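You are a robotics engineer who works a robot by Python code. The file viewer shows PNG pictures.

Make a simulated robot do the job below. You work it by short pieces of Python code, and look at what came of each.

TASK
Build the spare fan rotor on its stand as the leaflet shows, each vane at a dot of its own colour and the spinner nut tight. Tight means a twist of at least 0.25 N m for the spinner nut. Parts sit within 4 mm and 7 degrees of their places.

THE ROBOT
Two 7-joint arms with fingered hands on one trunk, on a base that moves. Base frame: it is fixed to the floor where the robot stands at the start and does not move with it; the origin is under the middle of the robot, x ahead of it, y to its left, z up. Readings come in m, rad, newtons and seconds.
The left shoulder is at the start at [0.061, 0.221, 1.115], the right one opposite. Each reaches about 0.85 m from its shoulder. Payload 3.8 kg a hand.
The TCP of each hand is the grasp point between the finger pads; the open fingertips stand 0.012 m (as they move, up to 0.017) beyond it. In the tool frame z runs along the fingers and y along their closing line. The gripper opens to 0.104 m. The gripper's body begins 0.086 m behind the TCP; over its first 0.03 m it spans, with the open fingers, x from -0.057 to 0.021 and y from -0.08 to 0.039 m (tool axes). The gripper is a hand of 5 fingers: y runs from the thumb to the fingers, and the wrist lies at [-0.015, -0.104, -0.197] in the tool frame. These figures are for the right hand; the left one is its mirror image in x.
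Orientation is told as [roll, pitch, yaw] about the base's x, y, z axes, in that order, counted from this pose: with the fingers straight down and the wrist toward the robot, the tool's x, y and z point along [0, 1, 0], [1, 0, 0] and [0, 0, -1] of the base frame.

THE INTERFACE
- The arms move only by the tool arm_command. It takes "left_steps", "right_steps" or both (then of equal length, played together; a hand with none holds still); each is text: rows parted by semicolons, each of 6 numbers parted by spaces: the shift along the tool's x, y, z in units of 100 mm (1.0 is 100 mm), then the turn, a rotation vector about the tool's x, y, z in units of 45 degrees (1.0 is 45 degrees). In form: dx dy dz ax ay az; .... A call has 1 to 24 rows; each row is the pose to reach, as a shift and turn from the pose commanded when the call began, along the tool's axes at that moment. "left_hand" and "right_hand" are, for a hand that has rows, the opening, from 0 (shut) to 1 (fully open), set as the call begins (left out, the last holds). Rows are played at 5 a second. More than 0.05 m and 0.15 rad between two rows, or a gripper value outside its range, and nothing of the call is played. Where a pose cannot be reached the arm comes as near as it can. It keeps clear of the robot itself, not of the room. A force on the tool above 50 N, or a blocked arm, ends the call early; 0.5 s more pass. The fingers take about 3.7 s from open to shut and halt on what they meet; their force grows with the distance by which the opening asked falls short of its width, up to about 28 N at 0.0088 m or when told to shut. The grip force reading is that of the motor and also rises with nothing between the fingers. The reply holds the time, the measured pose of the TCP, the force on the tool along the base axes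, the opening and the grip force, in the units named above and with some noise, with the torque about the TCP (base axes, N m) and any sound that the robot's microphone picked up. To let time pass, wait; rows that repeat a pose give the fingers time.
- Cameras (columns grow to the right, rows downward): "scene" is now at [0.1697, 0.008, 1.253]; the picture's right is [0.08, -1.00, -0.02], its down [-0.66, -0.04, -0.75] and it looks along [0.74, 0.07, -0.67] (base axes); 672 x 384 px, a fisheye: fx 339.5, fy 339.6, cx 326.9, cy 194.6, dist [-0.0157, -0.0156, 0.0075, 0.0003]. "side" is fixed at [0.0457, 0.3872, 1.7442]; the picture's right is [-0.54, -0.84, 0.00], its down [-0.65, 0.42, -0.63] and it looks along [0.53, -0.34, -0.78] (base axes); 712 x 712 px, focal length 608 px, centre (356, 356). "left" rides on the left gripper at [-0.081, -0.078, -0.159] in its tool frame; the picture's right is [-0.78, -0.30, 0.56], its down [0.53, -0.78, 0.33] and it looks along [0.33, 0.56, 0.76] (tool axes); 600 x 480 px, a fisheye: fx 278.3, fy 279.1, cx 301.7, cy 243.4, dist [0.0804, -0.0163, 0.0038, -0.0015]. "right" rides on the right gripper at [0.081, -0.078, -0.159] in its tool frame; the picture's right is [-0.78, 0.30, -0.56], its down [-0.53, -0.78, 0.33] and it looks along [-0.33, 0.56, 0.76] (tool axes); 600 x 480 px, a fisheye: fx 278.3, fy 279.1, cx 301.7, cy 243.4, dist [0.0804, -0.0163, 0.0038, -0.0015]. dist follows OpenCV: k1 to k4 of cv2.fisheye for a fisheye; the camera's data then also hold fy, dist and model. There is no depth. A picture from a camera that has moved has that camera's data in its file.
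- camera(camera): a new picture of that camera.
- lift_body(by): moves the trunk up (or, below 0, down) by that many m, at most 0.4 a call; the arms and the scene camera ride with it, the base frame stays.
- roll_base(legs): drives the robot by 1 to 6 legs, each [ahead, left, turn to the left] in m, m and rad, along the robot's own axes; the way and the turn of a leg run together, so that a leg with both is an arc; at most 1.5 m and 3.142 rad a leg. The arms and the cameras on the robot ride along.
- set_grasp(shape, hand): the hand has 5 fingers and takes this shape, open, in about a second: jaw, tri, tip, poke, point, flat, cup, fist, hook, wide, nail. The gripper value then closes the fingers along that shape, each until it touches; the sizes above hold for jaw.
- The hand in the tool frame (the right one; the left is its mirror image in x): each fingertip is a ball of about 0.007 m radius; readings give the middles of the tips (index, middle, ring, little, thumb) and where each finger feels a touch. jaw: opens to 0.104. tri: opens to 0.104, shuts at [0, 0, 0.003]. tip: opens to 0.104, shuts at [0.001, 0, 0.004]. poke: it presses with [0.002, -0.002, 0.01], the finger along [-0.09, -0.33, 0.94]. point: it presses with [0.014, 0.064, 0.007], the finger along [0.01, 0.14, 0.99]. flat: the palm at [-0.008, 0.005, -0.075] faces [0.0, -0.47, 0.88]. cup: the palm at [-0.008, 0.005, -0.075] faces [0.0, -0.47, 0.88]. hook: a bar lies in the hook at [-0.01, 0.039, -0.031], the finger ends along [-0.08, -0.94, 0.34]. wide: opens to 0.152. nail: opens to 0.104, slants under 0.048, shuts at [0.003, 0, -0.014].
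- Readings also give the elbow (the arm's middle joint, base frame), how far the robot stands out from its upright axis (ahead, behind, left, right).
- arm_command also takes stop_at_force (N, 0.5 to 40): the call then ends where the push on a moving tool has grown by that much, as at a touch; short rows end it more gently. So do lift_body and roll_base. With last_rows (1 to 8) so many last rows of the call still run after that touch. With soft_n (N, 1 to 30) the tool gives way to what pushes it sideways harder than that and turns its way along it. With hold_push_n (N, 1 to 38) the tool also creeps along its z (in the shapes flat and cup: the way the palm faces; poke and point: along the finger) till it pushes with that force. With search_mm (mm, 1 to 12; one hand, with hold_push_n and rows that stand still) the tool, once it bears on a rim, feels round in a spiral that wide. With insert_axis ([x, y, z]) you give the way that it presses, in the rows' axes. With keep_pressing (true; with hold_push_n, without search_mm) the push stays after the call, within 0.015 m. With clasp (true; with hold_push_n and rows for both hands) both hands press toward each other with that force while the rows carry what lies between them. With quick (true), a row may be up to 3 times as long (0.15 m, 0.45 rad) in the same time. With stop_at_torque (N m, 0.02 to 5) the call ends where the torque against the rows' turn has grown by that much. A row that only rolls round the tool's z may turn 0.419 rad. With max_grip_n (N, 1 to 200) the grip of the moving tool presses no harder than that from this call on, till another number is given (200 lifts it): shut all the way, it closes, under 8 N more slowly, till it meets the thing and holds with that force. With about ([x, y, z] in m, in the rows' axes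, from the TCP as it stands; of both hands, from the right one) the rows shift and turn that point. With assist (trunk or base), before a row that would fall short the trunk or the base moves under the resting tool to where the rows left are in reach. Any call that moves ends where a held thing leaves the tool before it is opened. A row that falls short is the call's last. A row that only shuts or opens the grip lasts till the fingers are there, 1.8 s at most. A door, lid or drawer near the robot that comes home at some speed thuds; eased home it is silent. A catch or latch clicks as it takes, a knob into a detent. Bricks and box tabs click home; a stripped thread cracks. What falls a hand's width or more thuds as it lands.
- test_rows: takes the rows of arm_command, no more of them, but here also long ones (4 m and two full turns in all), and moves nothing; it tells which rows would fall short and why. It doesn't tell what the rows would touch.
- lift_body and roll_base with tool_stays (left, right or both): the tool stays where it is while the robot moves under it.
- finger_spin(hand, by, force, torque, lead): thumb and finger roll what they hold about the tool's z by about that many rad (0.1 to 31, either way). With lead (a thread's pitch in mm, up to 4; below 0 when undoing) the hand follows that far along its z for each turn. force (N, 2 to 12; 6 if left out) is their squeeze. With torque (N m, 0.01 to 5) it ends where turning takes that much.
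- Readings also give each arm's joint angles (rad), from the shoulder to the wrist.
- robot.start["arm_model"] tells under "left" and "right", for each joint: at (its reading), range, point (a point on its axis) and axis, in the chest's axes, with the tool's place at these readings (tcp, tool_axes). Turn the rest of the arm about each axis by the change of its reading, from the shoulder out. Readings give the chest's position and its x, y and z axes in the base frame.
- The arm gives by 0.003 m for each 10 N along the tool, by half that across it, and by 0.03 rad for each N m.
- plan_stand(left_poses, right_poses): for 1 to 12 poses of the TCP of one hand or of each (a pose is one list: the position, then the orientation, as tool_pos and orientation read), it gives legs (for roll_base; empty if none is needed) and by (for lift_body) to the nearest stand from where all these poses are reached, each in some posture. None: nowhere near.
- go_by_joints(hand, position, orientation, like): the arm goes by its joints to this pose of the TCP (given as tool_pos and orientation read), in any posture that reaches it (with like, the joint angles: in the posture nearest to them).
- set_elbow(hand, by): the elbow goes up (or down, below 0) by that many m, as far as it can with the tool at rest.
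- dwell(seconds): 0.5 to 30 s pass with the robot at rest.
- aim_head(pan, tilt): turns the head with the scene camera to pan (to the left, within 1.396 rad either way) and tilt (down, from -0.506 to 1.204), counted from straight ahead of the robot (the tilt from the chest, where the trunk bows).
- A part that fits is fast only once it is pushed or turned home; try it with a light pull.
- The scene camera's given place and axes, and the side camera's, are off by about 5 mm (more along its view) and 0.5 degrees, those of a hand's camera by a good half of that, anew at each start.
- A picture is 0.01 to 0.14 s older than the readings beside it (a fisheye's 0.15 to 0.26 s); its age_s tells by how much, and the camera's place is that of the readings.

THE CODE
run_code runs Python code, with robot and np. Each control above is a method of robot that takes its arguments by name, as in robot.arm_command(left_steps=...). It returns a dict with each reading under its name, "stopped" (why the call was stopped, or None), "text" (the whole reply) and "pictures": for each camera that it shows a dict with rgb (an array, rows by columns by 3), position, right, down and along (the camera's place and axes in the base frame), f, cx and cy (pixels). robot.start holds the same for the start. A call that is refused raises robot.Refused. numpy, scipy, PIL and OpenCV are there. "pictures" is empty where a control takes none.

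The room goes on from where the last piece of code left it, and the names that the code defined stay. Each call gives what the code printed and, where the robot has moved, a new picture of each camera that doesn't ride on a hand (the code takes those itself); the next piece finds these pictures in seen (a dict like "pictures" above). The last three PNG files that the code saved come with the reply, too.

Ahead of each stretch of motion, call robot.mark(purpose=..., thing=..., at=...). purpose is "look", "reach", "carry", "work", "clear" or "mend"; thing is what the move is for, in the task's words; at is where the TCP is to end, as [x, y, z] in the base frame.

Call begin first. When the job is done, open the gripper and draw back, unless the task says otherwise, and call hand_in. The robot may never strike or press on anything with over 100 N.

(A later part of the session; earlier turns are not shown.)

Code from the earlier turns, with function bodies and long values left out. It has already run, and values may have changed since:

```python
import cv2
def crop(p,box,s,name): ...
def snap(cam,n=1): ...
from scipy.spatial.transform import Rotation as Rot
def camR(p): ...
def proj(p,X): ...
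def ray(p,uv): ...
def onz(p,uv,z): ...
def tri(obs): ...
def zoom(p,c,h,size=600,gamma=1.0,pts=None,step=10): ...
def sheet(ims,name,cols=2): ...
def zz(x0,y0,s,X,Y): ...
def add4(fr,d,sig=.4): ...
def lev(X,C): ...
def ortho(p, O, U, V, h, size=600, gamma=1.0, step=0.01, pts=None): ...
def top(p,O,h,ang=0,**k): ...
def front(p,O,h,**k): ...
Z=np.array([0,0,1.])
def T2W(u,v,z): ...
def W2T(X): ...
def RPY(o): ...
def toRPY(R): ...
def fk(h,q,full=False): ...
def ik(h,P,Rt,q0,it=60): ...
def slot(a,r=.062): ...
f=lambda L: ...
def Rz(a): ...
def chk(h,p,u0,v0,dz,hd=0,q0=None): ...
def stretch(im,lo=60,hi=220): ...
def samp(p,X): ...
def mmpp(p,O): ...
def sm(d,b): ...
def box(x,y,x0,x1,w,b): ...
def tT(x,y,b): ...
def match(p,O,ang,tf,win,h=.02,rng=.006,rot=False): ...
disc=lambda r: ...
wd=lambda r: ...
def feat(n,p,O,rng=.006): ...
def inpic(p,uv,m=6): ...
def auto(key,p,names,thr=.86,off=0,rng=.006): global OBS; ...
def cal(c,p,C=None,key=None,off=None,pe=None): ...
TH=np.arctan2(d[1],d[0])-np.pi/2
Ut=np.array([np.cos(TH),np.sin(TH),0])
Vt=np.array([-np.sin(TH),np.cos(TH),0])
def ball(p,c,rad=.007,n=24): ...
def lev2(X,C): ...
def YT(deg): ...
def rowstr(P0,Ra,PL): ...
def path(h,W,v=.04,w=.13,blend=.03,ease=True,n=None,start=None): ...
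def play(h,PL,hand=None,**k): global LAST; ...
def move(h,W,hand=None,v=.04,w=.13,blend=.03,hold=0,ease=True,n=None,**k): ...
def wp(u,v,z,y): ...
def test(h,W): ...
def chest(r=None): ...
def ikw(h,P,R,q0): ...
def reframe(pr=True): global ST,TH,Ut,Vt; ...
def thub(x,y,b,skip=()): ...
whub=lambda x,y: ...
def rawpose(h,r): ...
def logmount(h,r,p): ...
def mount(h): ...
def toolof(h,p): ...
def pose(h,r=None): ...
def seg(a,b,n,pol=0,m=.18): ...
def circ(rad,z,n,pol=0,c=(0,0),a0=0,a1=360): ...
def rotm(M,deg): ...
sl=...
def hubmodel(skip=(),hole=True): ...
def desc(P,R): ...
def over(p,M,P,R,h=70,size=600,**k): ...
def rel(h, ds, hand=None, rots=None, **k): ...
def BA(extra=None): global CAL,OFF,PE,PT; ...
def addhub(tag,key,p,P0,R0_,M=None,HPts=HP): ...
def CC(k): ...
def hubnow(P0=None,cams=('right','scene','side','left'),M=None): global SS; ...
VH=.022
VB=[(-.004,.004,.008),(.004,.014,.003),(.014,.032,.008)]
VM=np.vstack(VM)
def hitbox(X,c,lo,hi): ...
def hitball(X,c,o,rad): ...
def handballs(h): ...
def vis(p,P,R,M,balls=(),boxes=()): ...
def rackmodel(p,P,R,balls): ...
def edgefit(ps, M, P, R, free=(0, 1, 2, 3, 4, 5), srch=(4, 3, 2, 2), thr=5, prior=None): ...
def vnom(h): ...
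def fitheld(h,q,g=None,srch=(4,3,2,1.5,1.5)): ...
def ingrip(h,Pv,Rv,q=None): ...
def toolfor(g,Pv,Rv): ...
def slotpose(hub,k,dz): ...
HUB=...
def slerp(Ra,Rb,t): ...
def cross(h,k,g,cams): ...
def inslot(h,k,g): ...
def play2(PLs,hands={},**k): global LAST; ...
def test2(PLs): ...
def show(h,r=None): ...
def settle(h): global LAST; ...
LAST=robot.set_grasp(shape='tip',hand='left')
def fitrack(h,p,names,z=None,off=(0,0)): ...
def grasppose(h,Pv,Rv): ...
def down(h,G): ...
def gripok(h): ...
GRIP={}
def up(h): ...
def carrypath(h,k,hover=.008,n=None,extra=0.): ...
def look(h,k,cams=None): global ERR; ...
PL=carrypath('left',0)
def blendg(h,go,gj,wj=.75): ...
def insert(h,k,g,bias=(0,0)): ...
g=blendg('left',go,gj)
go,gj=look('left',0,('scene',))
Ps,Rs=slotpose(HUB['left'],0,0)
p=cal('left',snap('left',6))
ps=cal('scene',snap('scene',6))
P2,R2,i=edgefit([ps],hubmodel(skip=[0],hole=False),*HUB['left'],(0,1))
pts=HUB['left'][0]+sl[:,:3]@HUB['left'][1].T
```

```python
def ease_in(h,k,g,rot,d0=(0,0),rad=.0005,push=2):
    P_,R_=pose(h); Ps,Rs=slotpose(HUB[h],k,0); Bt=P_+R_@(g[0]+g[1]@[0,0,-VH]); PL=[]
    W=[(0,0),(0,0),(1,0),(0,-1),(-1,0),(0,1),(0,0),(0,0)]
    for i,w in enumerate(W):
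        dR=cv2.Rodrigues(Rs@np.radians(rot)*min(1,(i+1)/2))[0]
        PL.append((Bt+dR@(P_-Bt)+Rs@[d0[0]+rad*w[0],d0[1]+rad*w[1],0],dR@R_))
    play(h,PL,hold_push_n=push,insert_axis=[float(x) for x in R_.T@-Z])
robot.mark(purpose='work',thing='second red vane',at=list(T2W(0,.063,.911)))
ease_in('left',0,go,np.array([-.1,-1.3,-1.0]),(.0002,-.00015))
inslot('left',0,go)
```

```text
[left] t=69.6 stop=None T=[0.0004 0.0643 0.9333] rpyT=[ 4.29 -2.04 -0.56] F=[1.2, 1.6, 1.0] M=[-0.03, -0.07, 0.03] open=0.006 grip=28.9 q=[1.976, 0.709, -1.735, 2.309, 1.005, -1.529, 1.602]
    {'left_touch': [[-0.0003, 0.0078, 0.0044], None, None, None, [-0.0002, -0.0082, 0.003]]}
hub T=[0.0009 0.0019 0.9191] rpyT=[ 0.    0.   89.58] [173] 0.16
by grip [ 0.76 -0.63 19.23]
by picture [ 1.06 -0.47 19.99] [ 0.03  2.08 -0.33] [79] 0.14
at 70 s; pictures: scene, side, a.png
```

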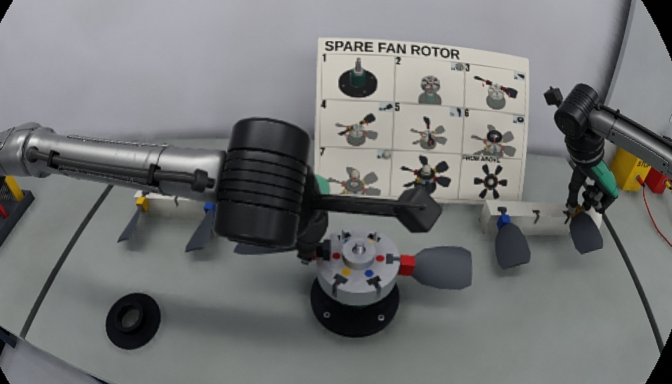

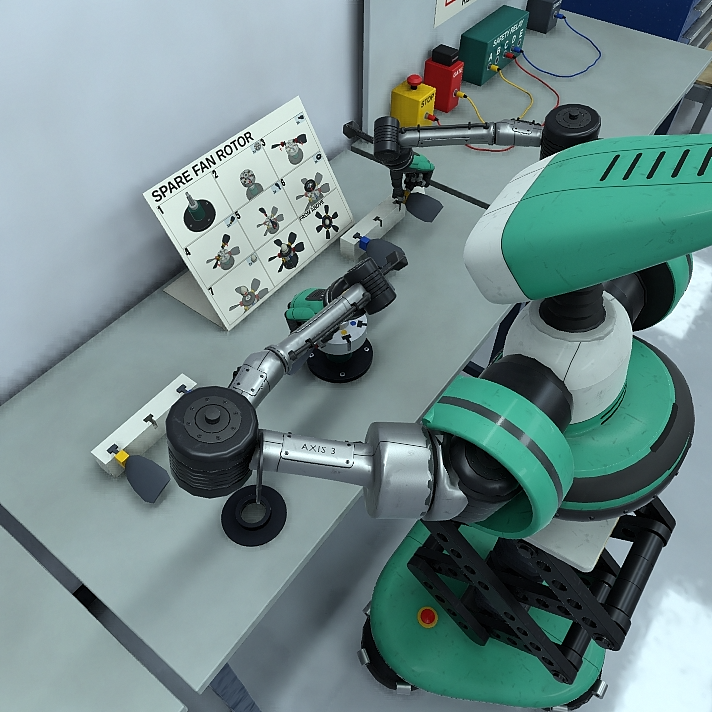

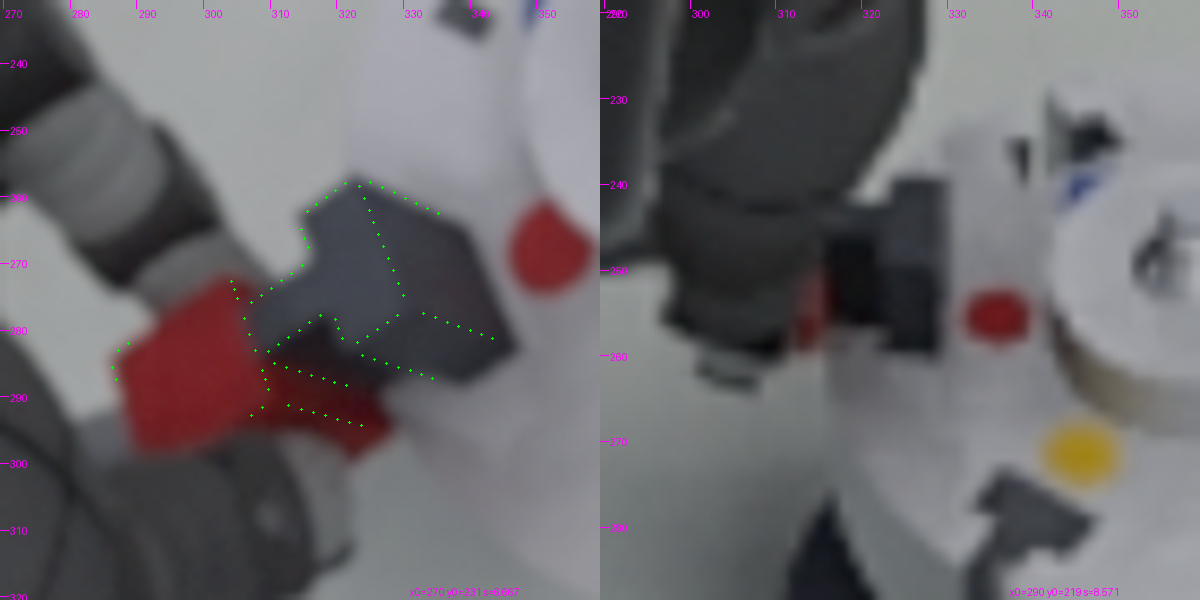

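```python
def slide(h,k,g,hgt,d0=(0,0),rot=(0,0,0),F=3.5):
    P_,R_=pose(h); Ps,Rs=slotpose(HUB[h],k,0); Bt=P_+R_@(g[0]+g[1]@[0,0,-VH]); PL=[]; D=hgt+.005
    zs=[.001,.0025]+list(np.linspace(.005,D-.0035,max(2,int((D-.0085)/.0035)+1)))+[D-.002,D-.001,D]
    for i,z in enumerate(zs):
        dR=cv2.Rodrigues(Rs@np.radians(rot)*min(1,(i+1)/2))[0]; PL.append((Bt+dR@(P_-Bt)+Rs@[*d0,0]-Z*z,dR@R_))
    play(h,PL,stop_at_force=F); return inslot(h,k,g)
slide('left',0,go,.0205,(.0001,-.0003),(0,-1.5,0))
```

```text
[left] t=72.1 stop=stopped in row 10 (left hand): the force on the tool changed by as much as was asked; the commanded pose now lies on the row's line, as far along as the tool got T=[0.0035 0.0634 0.911 ] rpyT=[ 5.78 -1.94 -1.08] F=[0.0, 1.2, 2.1] M=[-0.05, 0.0, 0.02] open=0.006 grip=28.0 q=[1.936, 0.682, -1.775, 2.295, 0.944, -1.529, 1.614]
    {'left_touch': [[-0.001, 0.0078, 0.0039], None, None, None, [0.0003, -0.0079, 0.0031]]}
hub T=[0.0033 0.0008 0.9194] rpyT=[ 0.    0.   90.13] [165] 0.14
by grip [ 0.74 -1.51 -3.92]
by picture [ 2.29 -2.69 -3.78] [-1.17  2.29 -0.25] [32] 0.1
at 72 s; pictures: scene, side, a.png
```

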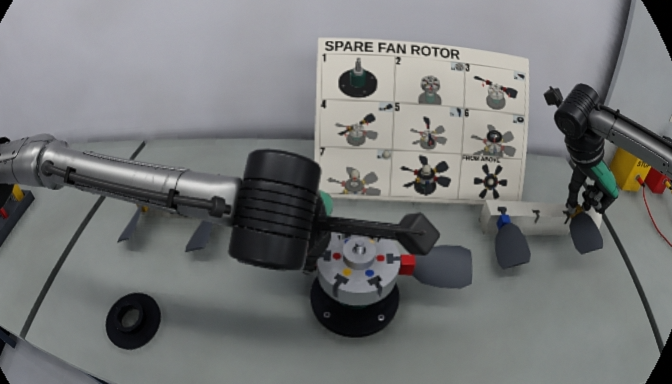

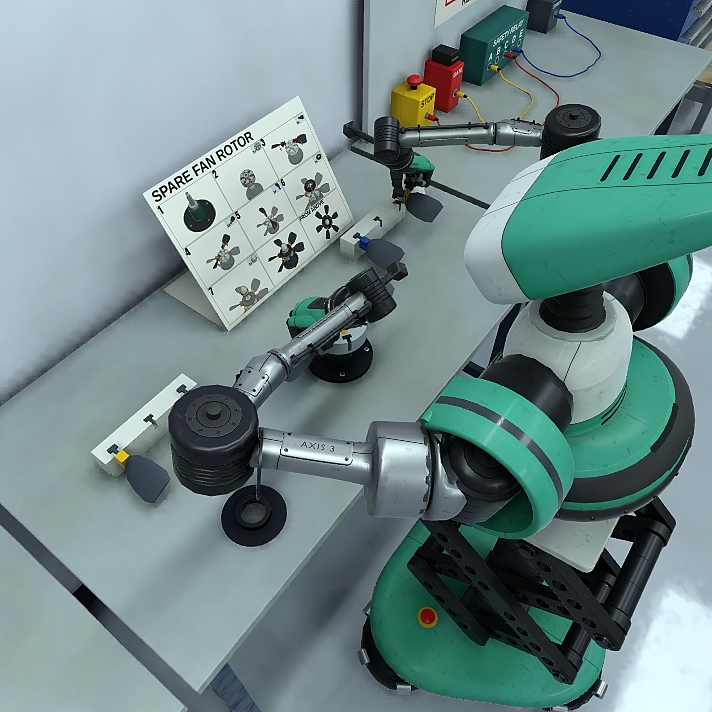

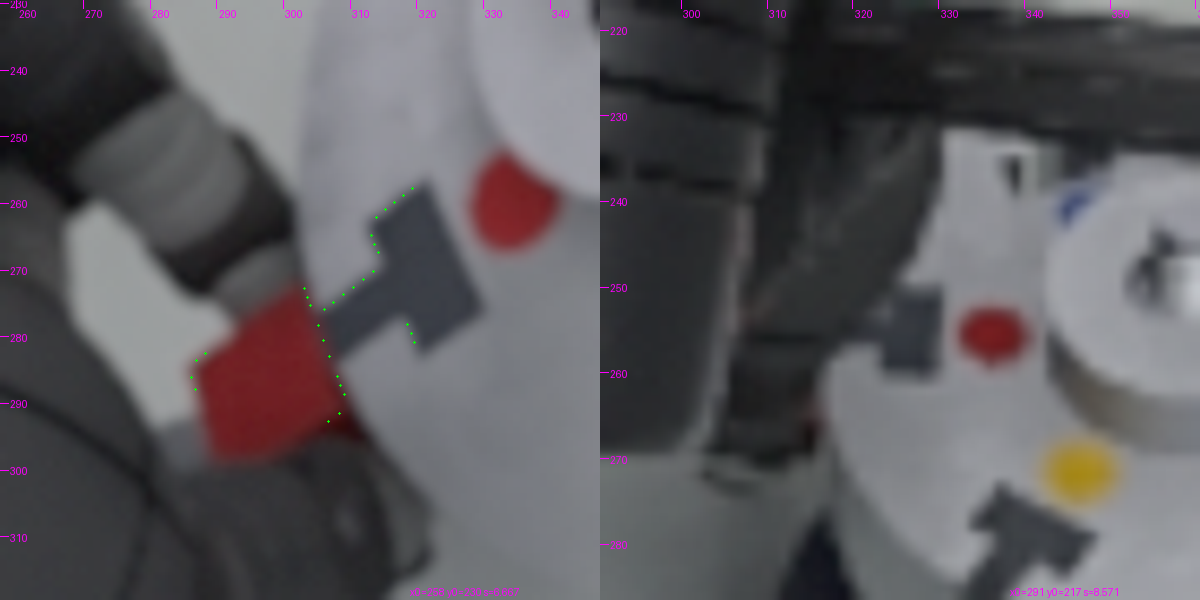

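```python
def release(h,thing):
    robot.mark(purpose='clear',thing=thing,at=list(pose(h)[0]+Z*.04)); rel(h,[[0,0,0]],hand=.32)
    return h+'_touch' not in LAST
def torack(h,name,off,n=None):
    P_,R_=pose(h); y=-90 if h=='right' else 90; v=W2T(PT[name])[1]+off
    return path(h,[(P_+Z*.05,R_),wp(.115,v*.93,.95,y*.96),wp(.127,v,.912,y),wp(.127,v,.89,y)],v=.03,w=.15,blend=.018,n=n)
def steps(h,PL):
    L=[pose(h)]+PL; return max(np.linalg.norm(b[0]-a[0]) for a,b in zip(L,L[1:])),max(Rot.from_matrix(a[1].T@b[1]).magnitude() for a,b in zip(L,L[1:])),len(PL)
FILLED=[3,0]
if release('left','second red vane'):
    PR=carrypath('right',4); PLf=torack('left','LTy',.0013,n=len(PR)-4); print(steps('right',PR),steps('left',PLf))
    if test2({'right':PR,'left':PLf}):
        robot.mark(purpose='carry',thing='first yellow vane',at=list(PR[-1][0]-Z*.032))
        play2({'right':PR,'left':PLf}); settle('right'); go,gj=look('right',4)
```

```text
[left] t=73.8 stop=None T=[0.0013 0.0634 0.9111] rpyT=[ 5.88 -2.01 -0.86] F=[-0.3, 0.4, -1.2] M=[0.02, 0.0, 0.0] open=0.0354 grip=0.1 q=[1.936, 0.679, -1.773, 2.297, 0.944, -1.534, 1.618]
    {'left_mean force': [0.08, 0.54, 0.65]}
(np.float64(0.025627086204103047), 0.13348325417764464, 22) (np.float64(0.0278618290477632), 0.12642609061277635, 18)
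22 ['every row is in reach']
[right] t=78.5 stop=None T=[ 0.0525 -0.0307  0.9453] rpyT=[-4.09 -3.28 59.05] F=[0.1, 0.9, -0.4] M=[-0.01, -0.01, -0.01] open=0.0083 grip=28.0 q=[1.925, 0.85, -1.696, 2.026, 1.484, -0.843, 0.194]
    {'right_touch': [[0.0001, 0.0088, 0.004], None, None, None, [0.0004, -0.0071, 0.0032]]}
[left] t=78.5 stop=None T=[0.1257 0.4085 0.8885] rpyT=[-0.17 -0.21 90.15] F=[-0.1, -0.2, 1.5] M=[-0.03, 0.0, 0.01] open=0.0354 grip=0.0 q=[1.843, 0.96, -1.782, 1.517, 1.075, -1.778, 2.096]
[right] t=79.0 stop=None T=[ 0.0527 -0.031   0.9451] rpyT=[-4.1  -3.36 58.99] F=[-0.5, -0.1, -1.1] M=[-0.01, 0.01, -0.03] open=0.0083 grip=28.3 q=[1.923, 0.852, -1.696, 2.026, 1.48, -0.841, 0.195]
    {'right_mean force': [0.42, 0.21, 0.29], 'right_touch': [[0.0013, 0.009, 0.0037], None, None, None, [0.0, -0.0061, 0.0027]]}
vane T=[ 0.0334 -0.0178  0.9505] rpyT=[  0.44  -0.04 -31.62] {'n': [116], 'med': 0.2, 'sd': array([0.38, 0.15, 0.54, 6.06, 5.99, 6.07])} in tool [ 0.0229  0.0017 -0.0069]
hub T=[-0.     -0.0008  0.9194] rpyT=[ 0.    0.   90.26] {'n': [212], 'med': 0.12, 'sd': array([0.05, 0.04, 0.12, 0.72])}
own top [-1.54  1.76 31.1 ] bottom [-1.52  1.93  9.1 ] rot [ 0.43 -0.05 -1.88]
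scene [-1.3575  0.1499  0.    ] [205] 0.16
side [-1.2646  0.5795  0.    ] [213] 0.11
joint top [-1.67  1.63 31.32] bottom [-1.54  1.92  9.32] rot [ 0.78 -0.3  -2.24]
{'n': [118, 129, 119], 'med': 0.22, 'sd': array([0.1 , 0.05, 0.12, 4.64, 3.7 , 4.22])}
at 79 s; pictures: scene, side, a.png
```

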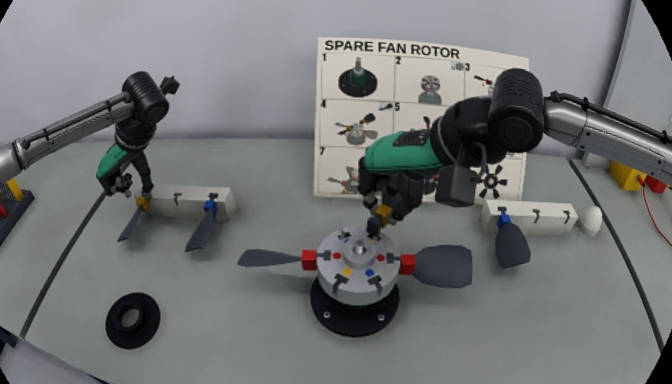

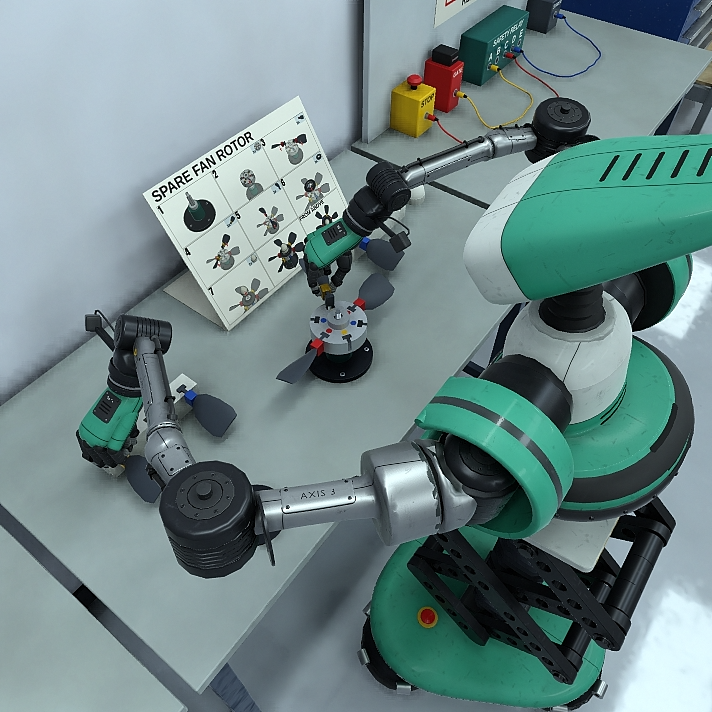

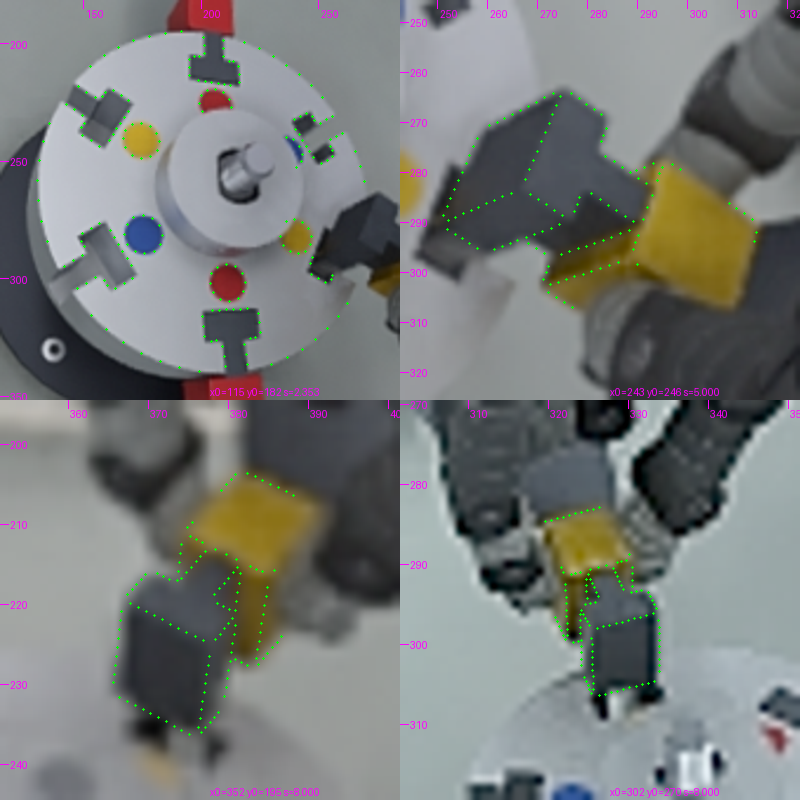

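```python
def blendg(h,go,gj,wj=.6):
    c=np.array([0,0,-VH]); m=(go[0]+go[1]@c)*(1-wj)+(gj[0]+gj[1]@c)*wj; R=slerp(GRIP[h][1],slerp(go[1],gj[1],wj),.7); return m-R@c,R
def insert(h,k,g,bias=(0,0)):
    P_,R_=pose(h); Ps,Rs=slotpose(HUB[h],k,0); z0=(P_+R_@g[0]-Ps)[2]-VH
    zs=[z0-(z0-.0025)*t for t in(.35,.75,1)]+[.0012,0,-.001,-.002,-.0035,-.007,-.0115,-.016,-.0195,-.022,-.0235,-.0245,-.0255,-.0265]
    PL=[]
    for i,z in enumerate(zs):
        Pt,Rt=toolfor(g,Ps+Rs@[*bias,0]+Z*(VH+z),Rs)
        if i==0: Pt=Pt+(P_-Pt)*[.25,.25,0]
        PL.append((Pt,Rt))
    play(h,PL,stop_at_force=3.5); return inslot(h,k,g)
g=blendg('right',go,gj); insert('right',4,g,(.0001,0))
```

```text
[right] t=82.8 stop=stopped in row 17 (right hand): the force on the tool changed by as much as was asked; the commanded pose now lies on the row's line, as far along as the tool got T=[ 0.0539 -0.0322  0.9117] rpyT=[-3.95 -2.65 60.78] F=[-0.3, 0.2, 2.3] M=[-0.05, 0.04, -0.03] open=0.0084 grip=28.1 q=[1.878, 0.845, -1.74, 2.005, 1.459, -0.789, 0.145]
    {'right_touch': [[0.0013, 0.0099, 0.0039], None, None, None, [0.0018, -0.007, 0.003]]}
hub T=[-0.0002  0.0003  0.9191] rpyT=[ 0.   0.  89.7] [157] 0.14
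by grip [ 0.68  0.24 -1.84]
by picture [ 1.09  1.4  -1.53] [-2.07  1.51 -1.3 ] [35] 0.12
at 83 s; pictures: scene, side, a.png
```

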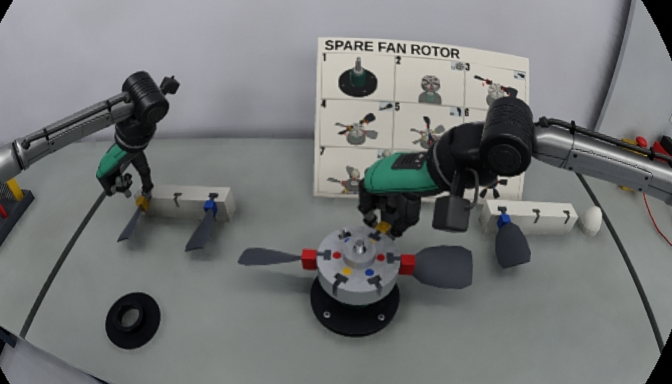

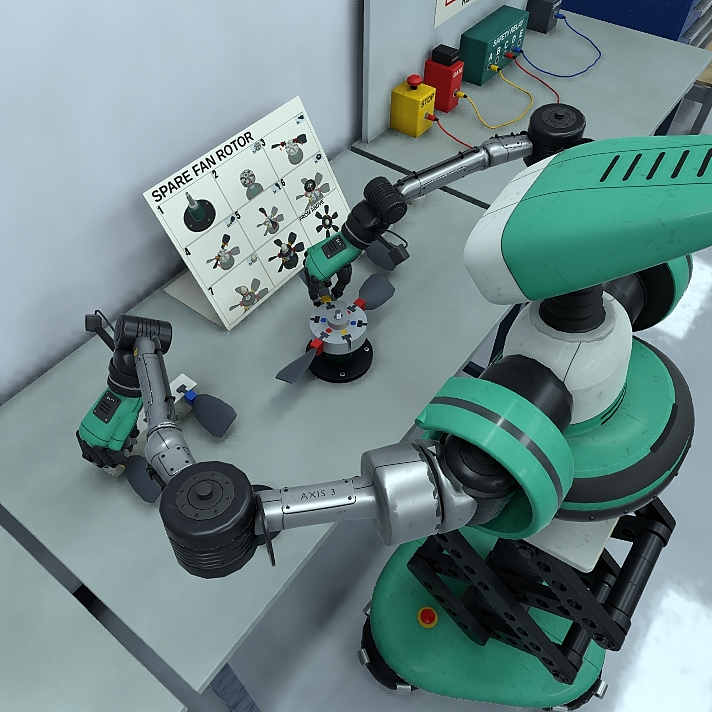

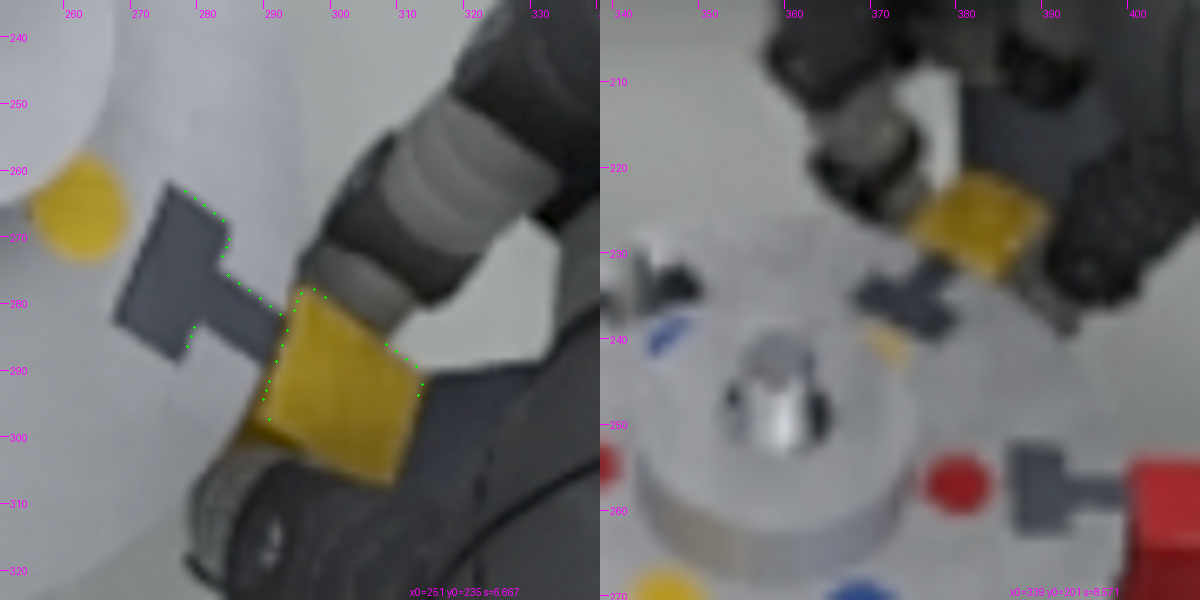

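```python
FILLED=[3,0,4]
if release('right','first yellow vane'):
    PR=torack('right','RTb',.002,n=23); print(steps('right',PR))
    if steps('right',PR)[1]<.149 and test2({'right':PR}):
        robot.mark(purpose='reach',thing='first blue vane',at=list(PR[-1][0]-Z*.024))
        play('right',PR); settle('right')
        Pv,Rv,im=fitrack('left',cal('left',snap('left',4)),['LTy'],z=.8735,off=(0,.001))
        Pv2,Rv2,im2=fitrack('right',cal('right',snap('right',4)),['RTb'],z=.8745,off=(.0005,.002))
        sheet([im,im2],'a.png')
```

```text
[right] t=84.5 stop=None T=[ 0.0545 -0.0323  0.9115] rpyT=[-3.98 -2.65 60.77] F=[-0.8, 1.1, -0.8] M=[0.0, 0.0, 0.02] open=0.034 grip=0.0 q=[1.878, 0.845, -1.74, 2.005, 1.457, -0.789, 0.145]
    {'right_mean force': [-0.28, 0.2, 0.75]}
(np.float64(0.02788856095057714), 0.1469915860030896, 23)
23 ['every row is in reach']
[right] t=89.7 stop=None T=[ 0.1296 -0.2547  0.8882] rpyT=[  0.11   0.06 -89.75] F=[0.2, 0.0, 0.7] M=[0.02, 0.02, 0.01] open=0.0335 grip=0.0 q=[1.984, 0.614, -1.983, 1.506, 1.353, -1.794, 2.402]
[right] t=90.2 stop=None T=[ 0.1295 -0.2547  0.8882] rpyT=[  0.07   0.08 -89.74] F=[-0.2, 0.3, -0.7] M=[0.02, 0.01, 0.0] open=0.0335 grip=0.0 q=[1.984, 0.614, -1.983, 1.506, 1.353, -1.794, 2.402]
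    {'right_mean force': [0.17, -0.01, -0.23]}
LTy T=[0.1488 0.408  0.8735] rpyT=[   0.     3.6 -180. ] {'n': [57], 'med': 0.32, 'sd': array([0.08, 0.08])}
RTb T=[ 0.1516 -0.2525  0.8745] rpyT=[   0.     3.6 -180. ] {'n': [48], 'med': 0.28, 'sd': array([0.09, 0.08])}
at 90 s; pictures: scene, side, a.png
```

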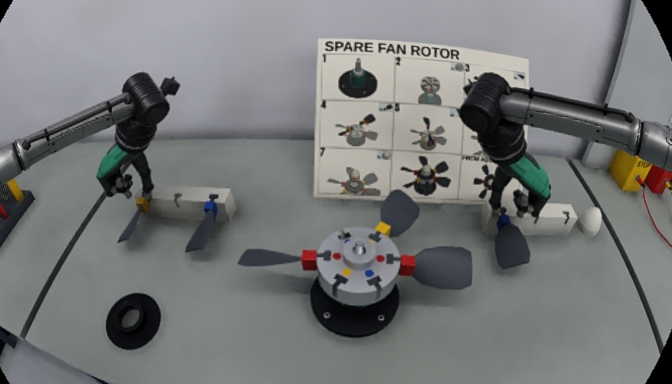

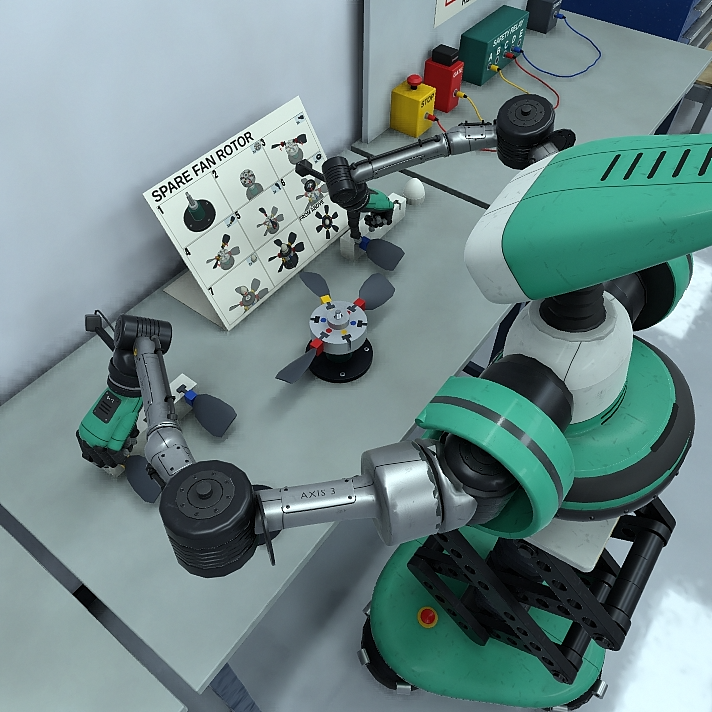

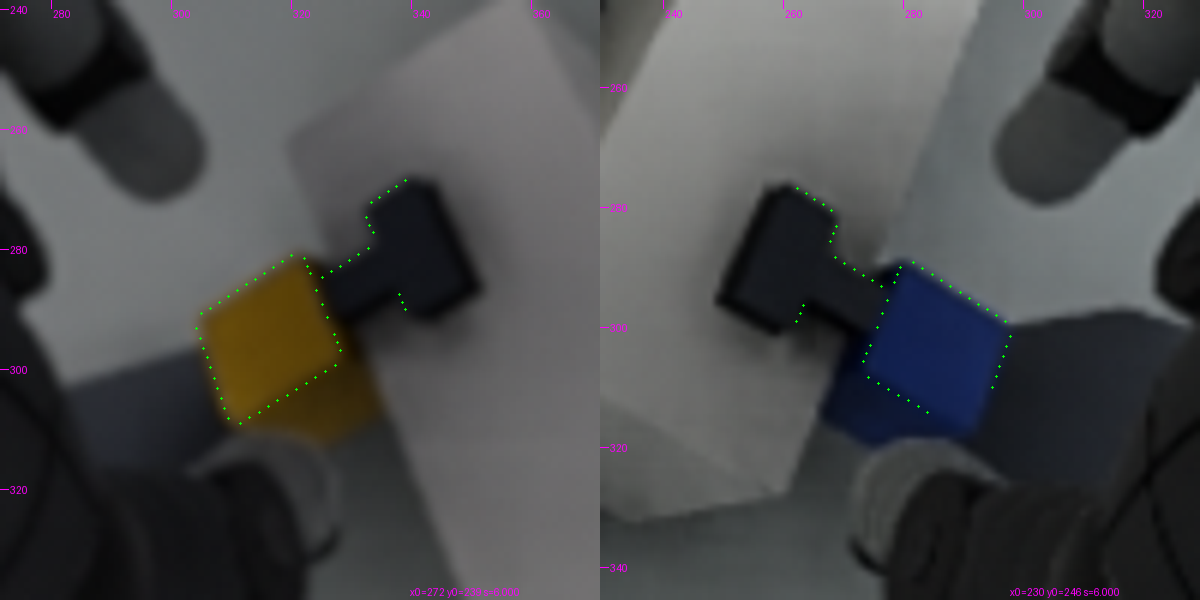

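```python
def pick(G,thing):
    hs=list(G); robot.mark(purpose='reach',thing=thing,at=list(G[hs[0]][0]))
    play2({h:down(h,G[h]) for h in hs},{h:.25 for h in hs})
    e=[W2T(pose(h)[0])-W2T(G[h][0]) for h in hs]; print(e)
    if LAST['stopped'] or abs(np.array(e)).max()>.0028 or any(h+'_touch' in LAST for h in hs): print('halt'); return False
    play2({h:[pose(h)] for h in hs},{h:0 for h in hs})
    if not all(gripok(h) for h in hs): print('grip?'); return False
    robot.mark(purpose='carry',thing=thing,at=list(G[hs[0]][0]+Z*.033))
    play2({h:up(h) for h in hs},stop_at_force=12); ims=[]
    for h in hs:
        q=snap(h,6); Pv,Rv,im=fitheld(h,q); GRIP[h]=ingrip(h,Pv,Rv,q); ims.append(im)
    sheet(ims,'b.png'); return LAST['stopped'] is None and all(gripok(h) for h in hs)
ok=pick({'left':grasppose('left',Pv,Rv),'right':grasppose('right',Pv2-.0005*(Ut+Vt+Z),Rv2)},'second yellow vane and first blue vane')
if ok:
    PL=carrypath('left',1,extra=.005); print(steps('left',PL)); test2({'left':PL})
```

```text
[left] t=91.3 stop=None T=[0.1273 0.4075 0.8651] rpyT=[-0.26 -0.19 90.1 ] F=[-1.0, 0.7, 0.1] M=[-0.01, -0.02, -0.01] open=0.0263 grip=0.0 q=[1.796, 0.951, -1.787, 1.504, 1.058, -1.738, 2.121]
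[right] t=91.3 stop=None T=[ 0.1258 -0.2516  0.8662] rpyT=[  0.06   0.16 -90.22] F=[-0.1, 0.0, 0.1] M=[-0.01, 0.01, -0.02] open=0.0232 grip=0.0 q=[1.943, 0.602, -1.988, 1.501, 1.339, -1.773, 2.433]
[array([ 0.0013, -0.0005,  0.0006]), array([-0.0025,  0.0014,  0.0012])]
[left] t=92.8 stop=None T=[0.1272 0.4076 0.865 ] rpyT=[-0.26 -0.21 90.1 ] F=[-0.2, -0.4, -1.0] M=[-0.02, 0.0, 0.03] open=0.0095 grip=28.2 q=[1.796, 0.951, -1.787, 1.504, 1.058, -1.738, 2.121]
    {'left_mean force': [-0.02, 0.18, -0.12], 'left_touch': [[-0.0013, 0.0082, 0.0037], None, None, None, [-0.0004, -0.0077, 0.0022]]}
[right] t=92.8 stop=None T=[ 0.1257 -0.2521  0.8661] rpyT=[  0.06   0.13 -90.25] F=[0.3, -1.3, 0.3] M=[-0.02, 0.02, -0.05] open=0.008 grip=27.3 q=[1.943, 0.604, -1.988, 1.501, 1.337, -1.773, 2.433]
    {'right_mean force': [-0.19, -0.59, -0.18], 'right_touch': [[0.0007, 0.0101, 0.0035], None, None, None, [0.0003, -0.0052, 0.0027]]}
[left] t=94.9 stop=None T=[0.1264 0.4091 0.898 ] rpyT=[-0.14 -0.12 89.95] F=[0.3, -0.1, 0.5] M=[0.01, 0.02, -0.02] open=0.0095 grip=28.1 q=[1.841, 0.962, -1.752, 1.515, 1.068, -1.799, 2.08]
    {'left_touch': [[-0.0014, 0.0076, 0.0041], None, None, None, [0.0004, -0.0083, 0.0016]]}
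[right] t=94.9 stop=None T=[ 0.127  -0.2522  0.9016] rpyT=[  0.07   0.04 -90.25] F=[-0.3, -0.5, 0.2] M=[0.0, -0.01, 0.01] open=0.0079 grip=27.5 q=[2.011, 0.613, -1.979, 1.517, 1.375, -1.819, 2.407]
    {'right_touch': [[0.0, 0.01, 0.0049], None, None, None, [0.0, -0.0058, 0.0029]]}
vane T=[0.1482 0.4114 0.9037] rpyT=[  2.17   3.46 179.86] {'n': [129], 'med': 0.18, 'sd': array([0.2 , 0.29, 0.52, 7.55, 4.27, 4.45])} in tool [-0.0219  0.0023 -0.0056]
vane T=[ 0.1505 -0.2542  0.9083] rpyT=[ -3.     3.7  179.24] {'n': [127], 'med': 0.16, 'sd': array([0.18, 0.25, 0.46, 6.16, 4.2 , 3.81])} in tool [ 0.0236  0.0019 -0.0067]
(np.float64(0.0347477311603251), 0.04499086129622449, 15)
15 ['every row is in reach']
at 95 s; pictures: scene, side, b.png
```

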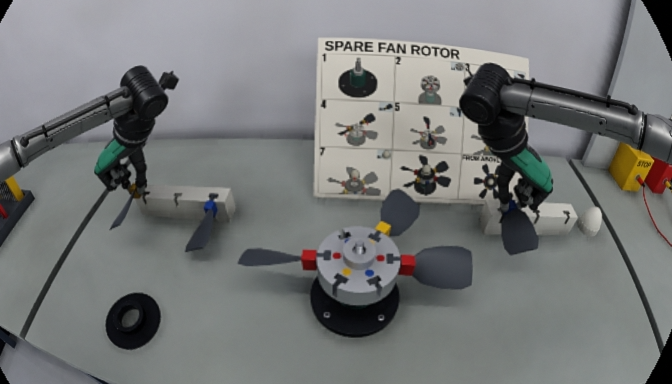

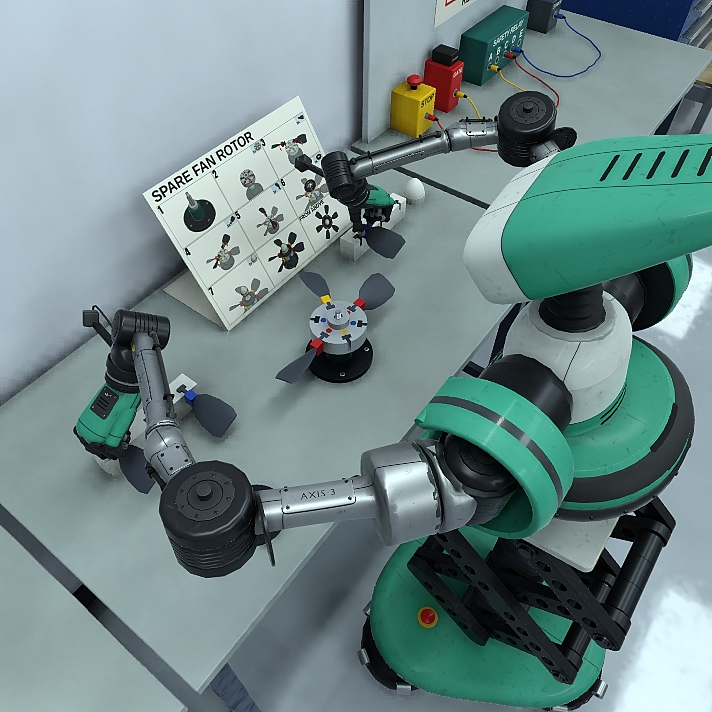

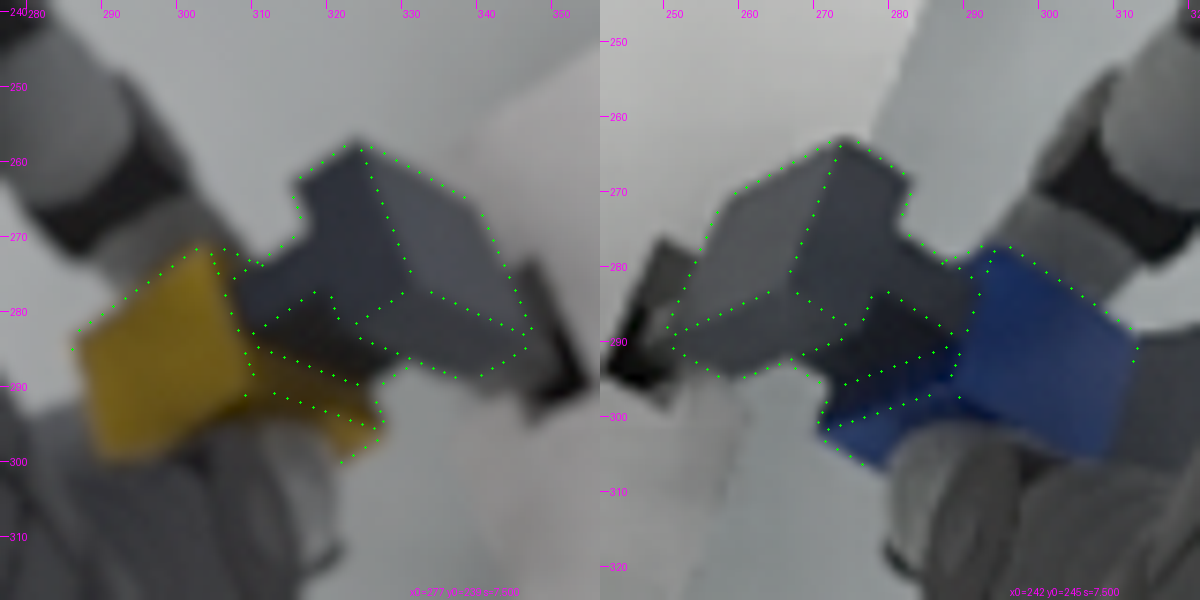

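```python
HUB['left']=(T2W(.001,.0018,.9194),Rz(TH+np.radians(89.7)))
PL=carrypath('left',1,extra=.01)
robot.mark(purpose='carry',thing='second yellow vane',at=list(PL[-1][0]-Z*.032))
play('left',PL); settle('left'); go,gj=look('left',1,('scene',))
```

```text
[left] t=98.5 stop=None T=[-0.0528  0.0289  0.9468] rpyT=[ 3.22 -2.27 59.75] F=[-0.1, 0.2, -0.6] M=[0.02, -0.01, 0.04] open=0.0095 grip=27.9 q=[2.41, 0.112, -1.993, 1.984, 1.838, -1.698, 2.663]
    {'left_touch': [[-0.0009, 0.0077, 0.0037], None, None, None, [0.0003, -0.0076, 0.0015]]}
[left] t=99.0 stop=None T=[-0.0529  0.0289  0.9469] rpyT=[ 3.19 -2.21 59.72] F=[0.2, -1.0, -1.0] M=[0.01, -0.03, 0.0] open=0.0095 grip=27.7 q=[2.41, 0.112, -1.991, 1.984, 1.838, -1.698, 2.663]
    {'left_mean force': [0.01, -0.13, 0.07], 'left_touch': [[-0.001, 0.0078, 0.0038], None, None, None, [0.0003, -0.008, 0.002]]}
vane T=[-0.0325  0.0193  0.9517] rpyT=[  0.73   0.16 149.6 ] {'n': [119], 'med': 0.21, 'sd': array([0.08, 0.37, 0.5 , 6.04, 5.14, 5.72])} in tool [-0.0221  0.0021 -0.0059]
hub T=[0.0023 0.0007 0.9205] rpyT=[ 0.    0.   89.54] {'n': [206], 'med': 0.16, 'sd': array([0.04, 0.06, 0.13, 1.03])}
own top [ 0.4   1.67 31.17] bottom [0.34 1.95 9.17] rot [0.73 0.16 0.05]
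scene [-3.5613 -2.1693  0.    ] [45] 0.19
joint top [-0.8   3.13 33.65] bottom [-0.91  3.32 11.65] rot [0.49 0.28 0.25]
{'n': [118, 55], 'med': 0.32, 'sd': array([0.07, 0.13, 0.17, 5.55, 5.85, 5.15])}
at 99 s; pictures: scene, side, a.png
```

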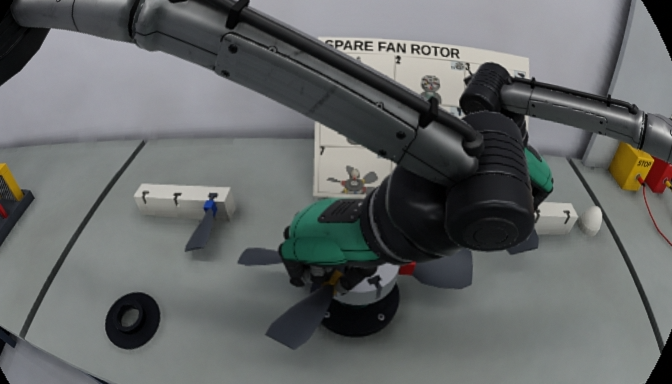

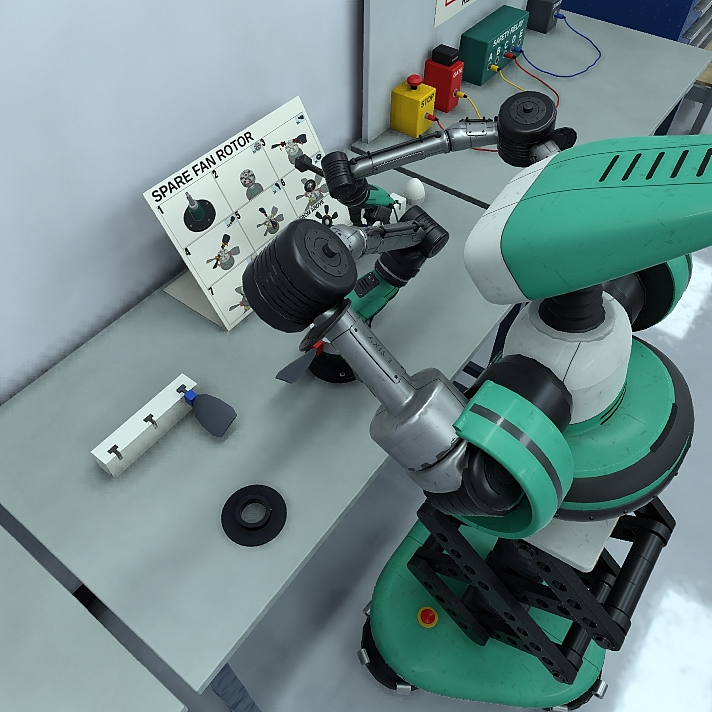

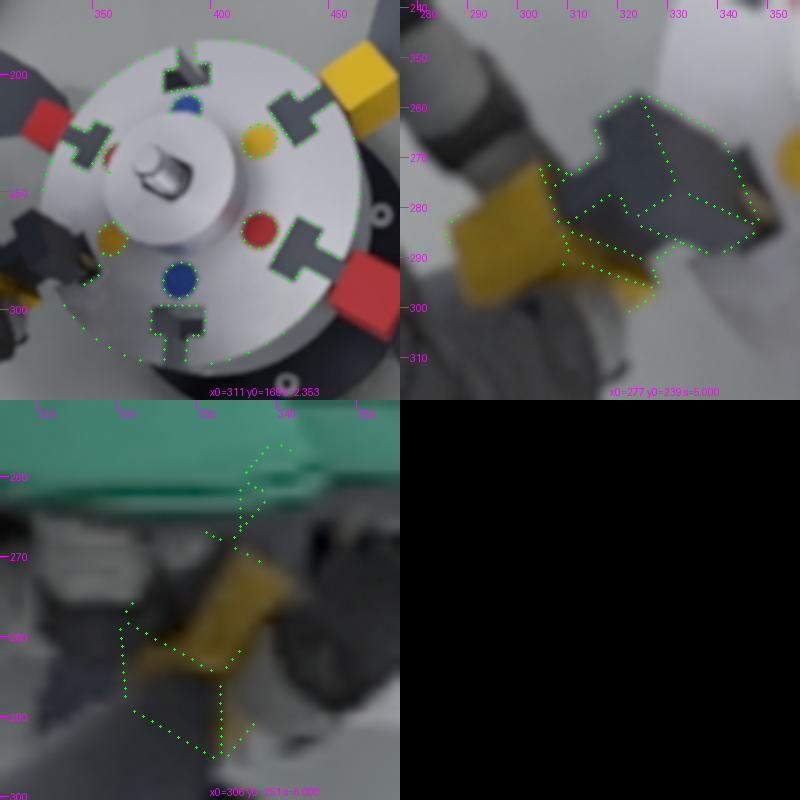

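```python
g=blendg('left',go,gj,.4); insert('left',1,g,(.0001,0))
```

```text
[left] t=103.2 stop=stopped in row 17 (left hand): the force on the tool changed by as much as was asked; the commanded pose now lies on the row's line, as far along as the tool got T=[-0.0531  0.0323  0.9126] rpyT=[ 3.5  -2.57 59.68] F=[-0.4, 0.8, 1.4] M=[0.03, -0.02, 0.0] open=0.0094 grip=27.8 q=[2.349, 0.077, -2.044, 1.986, 1.784, -1.656, 2.709]
    {'left_touch': [[-0.0008, 0.0089, 0.0033], None, None, None, [-0.0007, -0.0079, 0.0026]]}
hub T=[0.001  0.002  0.9207] rpyT=[ 0.    0.   89.77] [134] 0.12
by grip [ 0.09 -0.19 -2.46]
by picture [ 1.46 -2.22 -2.48] [2.15 2.92 0.91] [31] 0.17
at 103 s; pictures: scene, side, a.png
```

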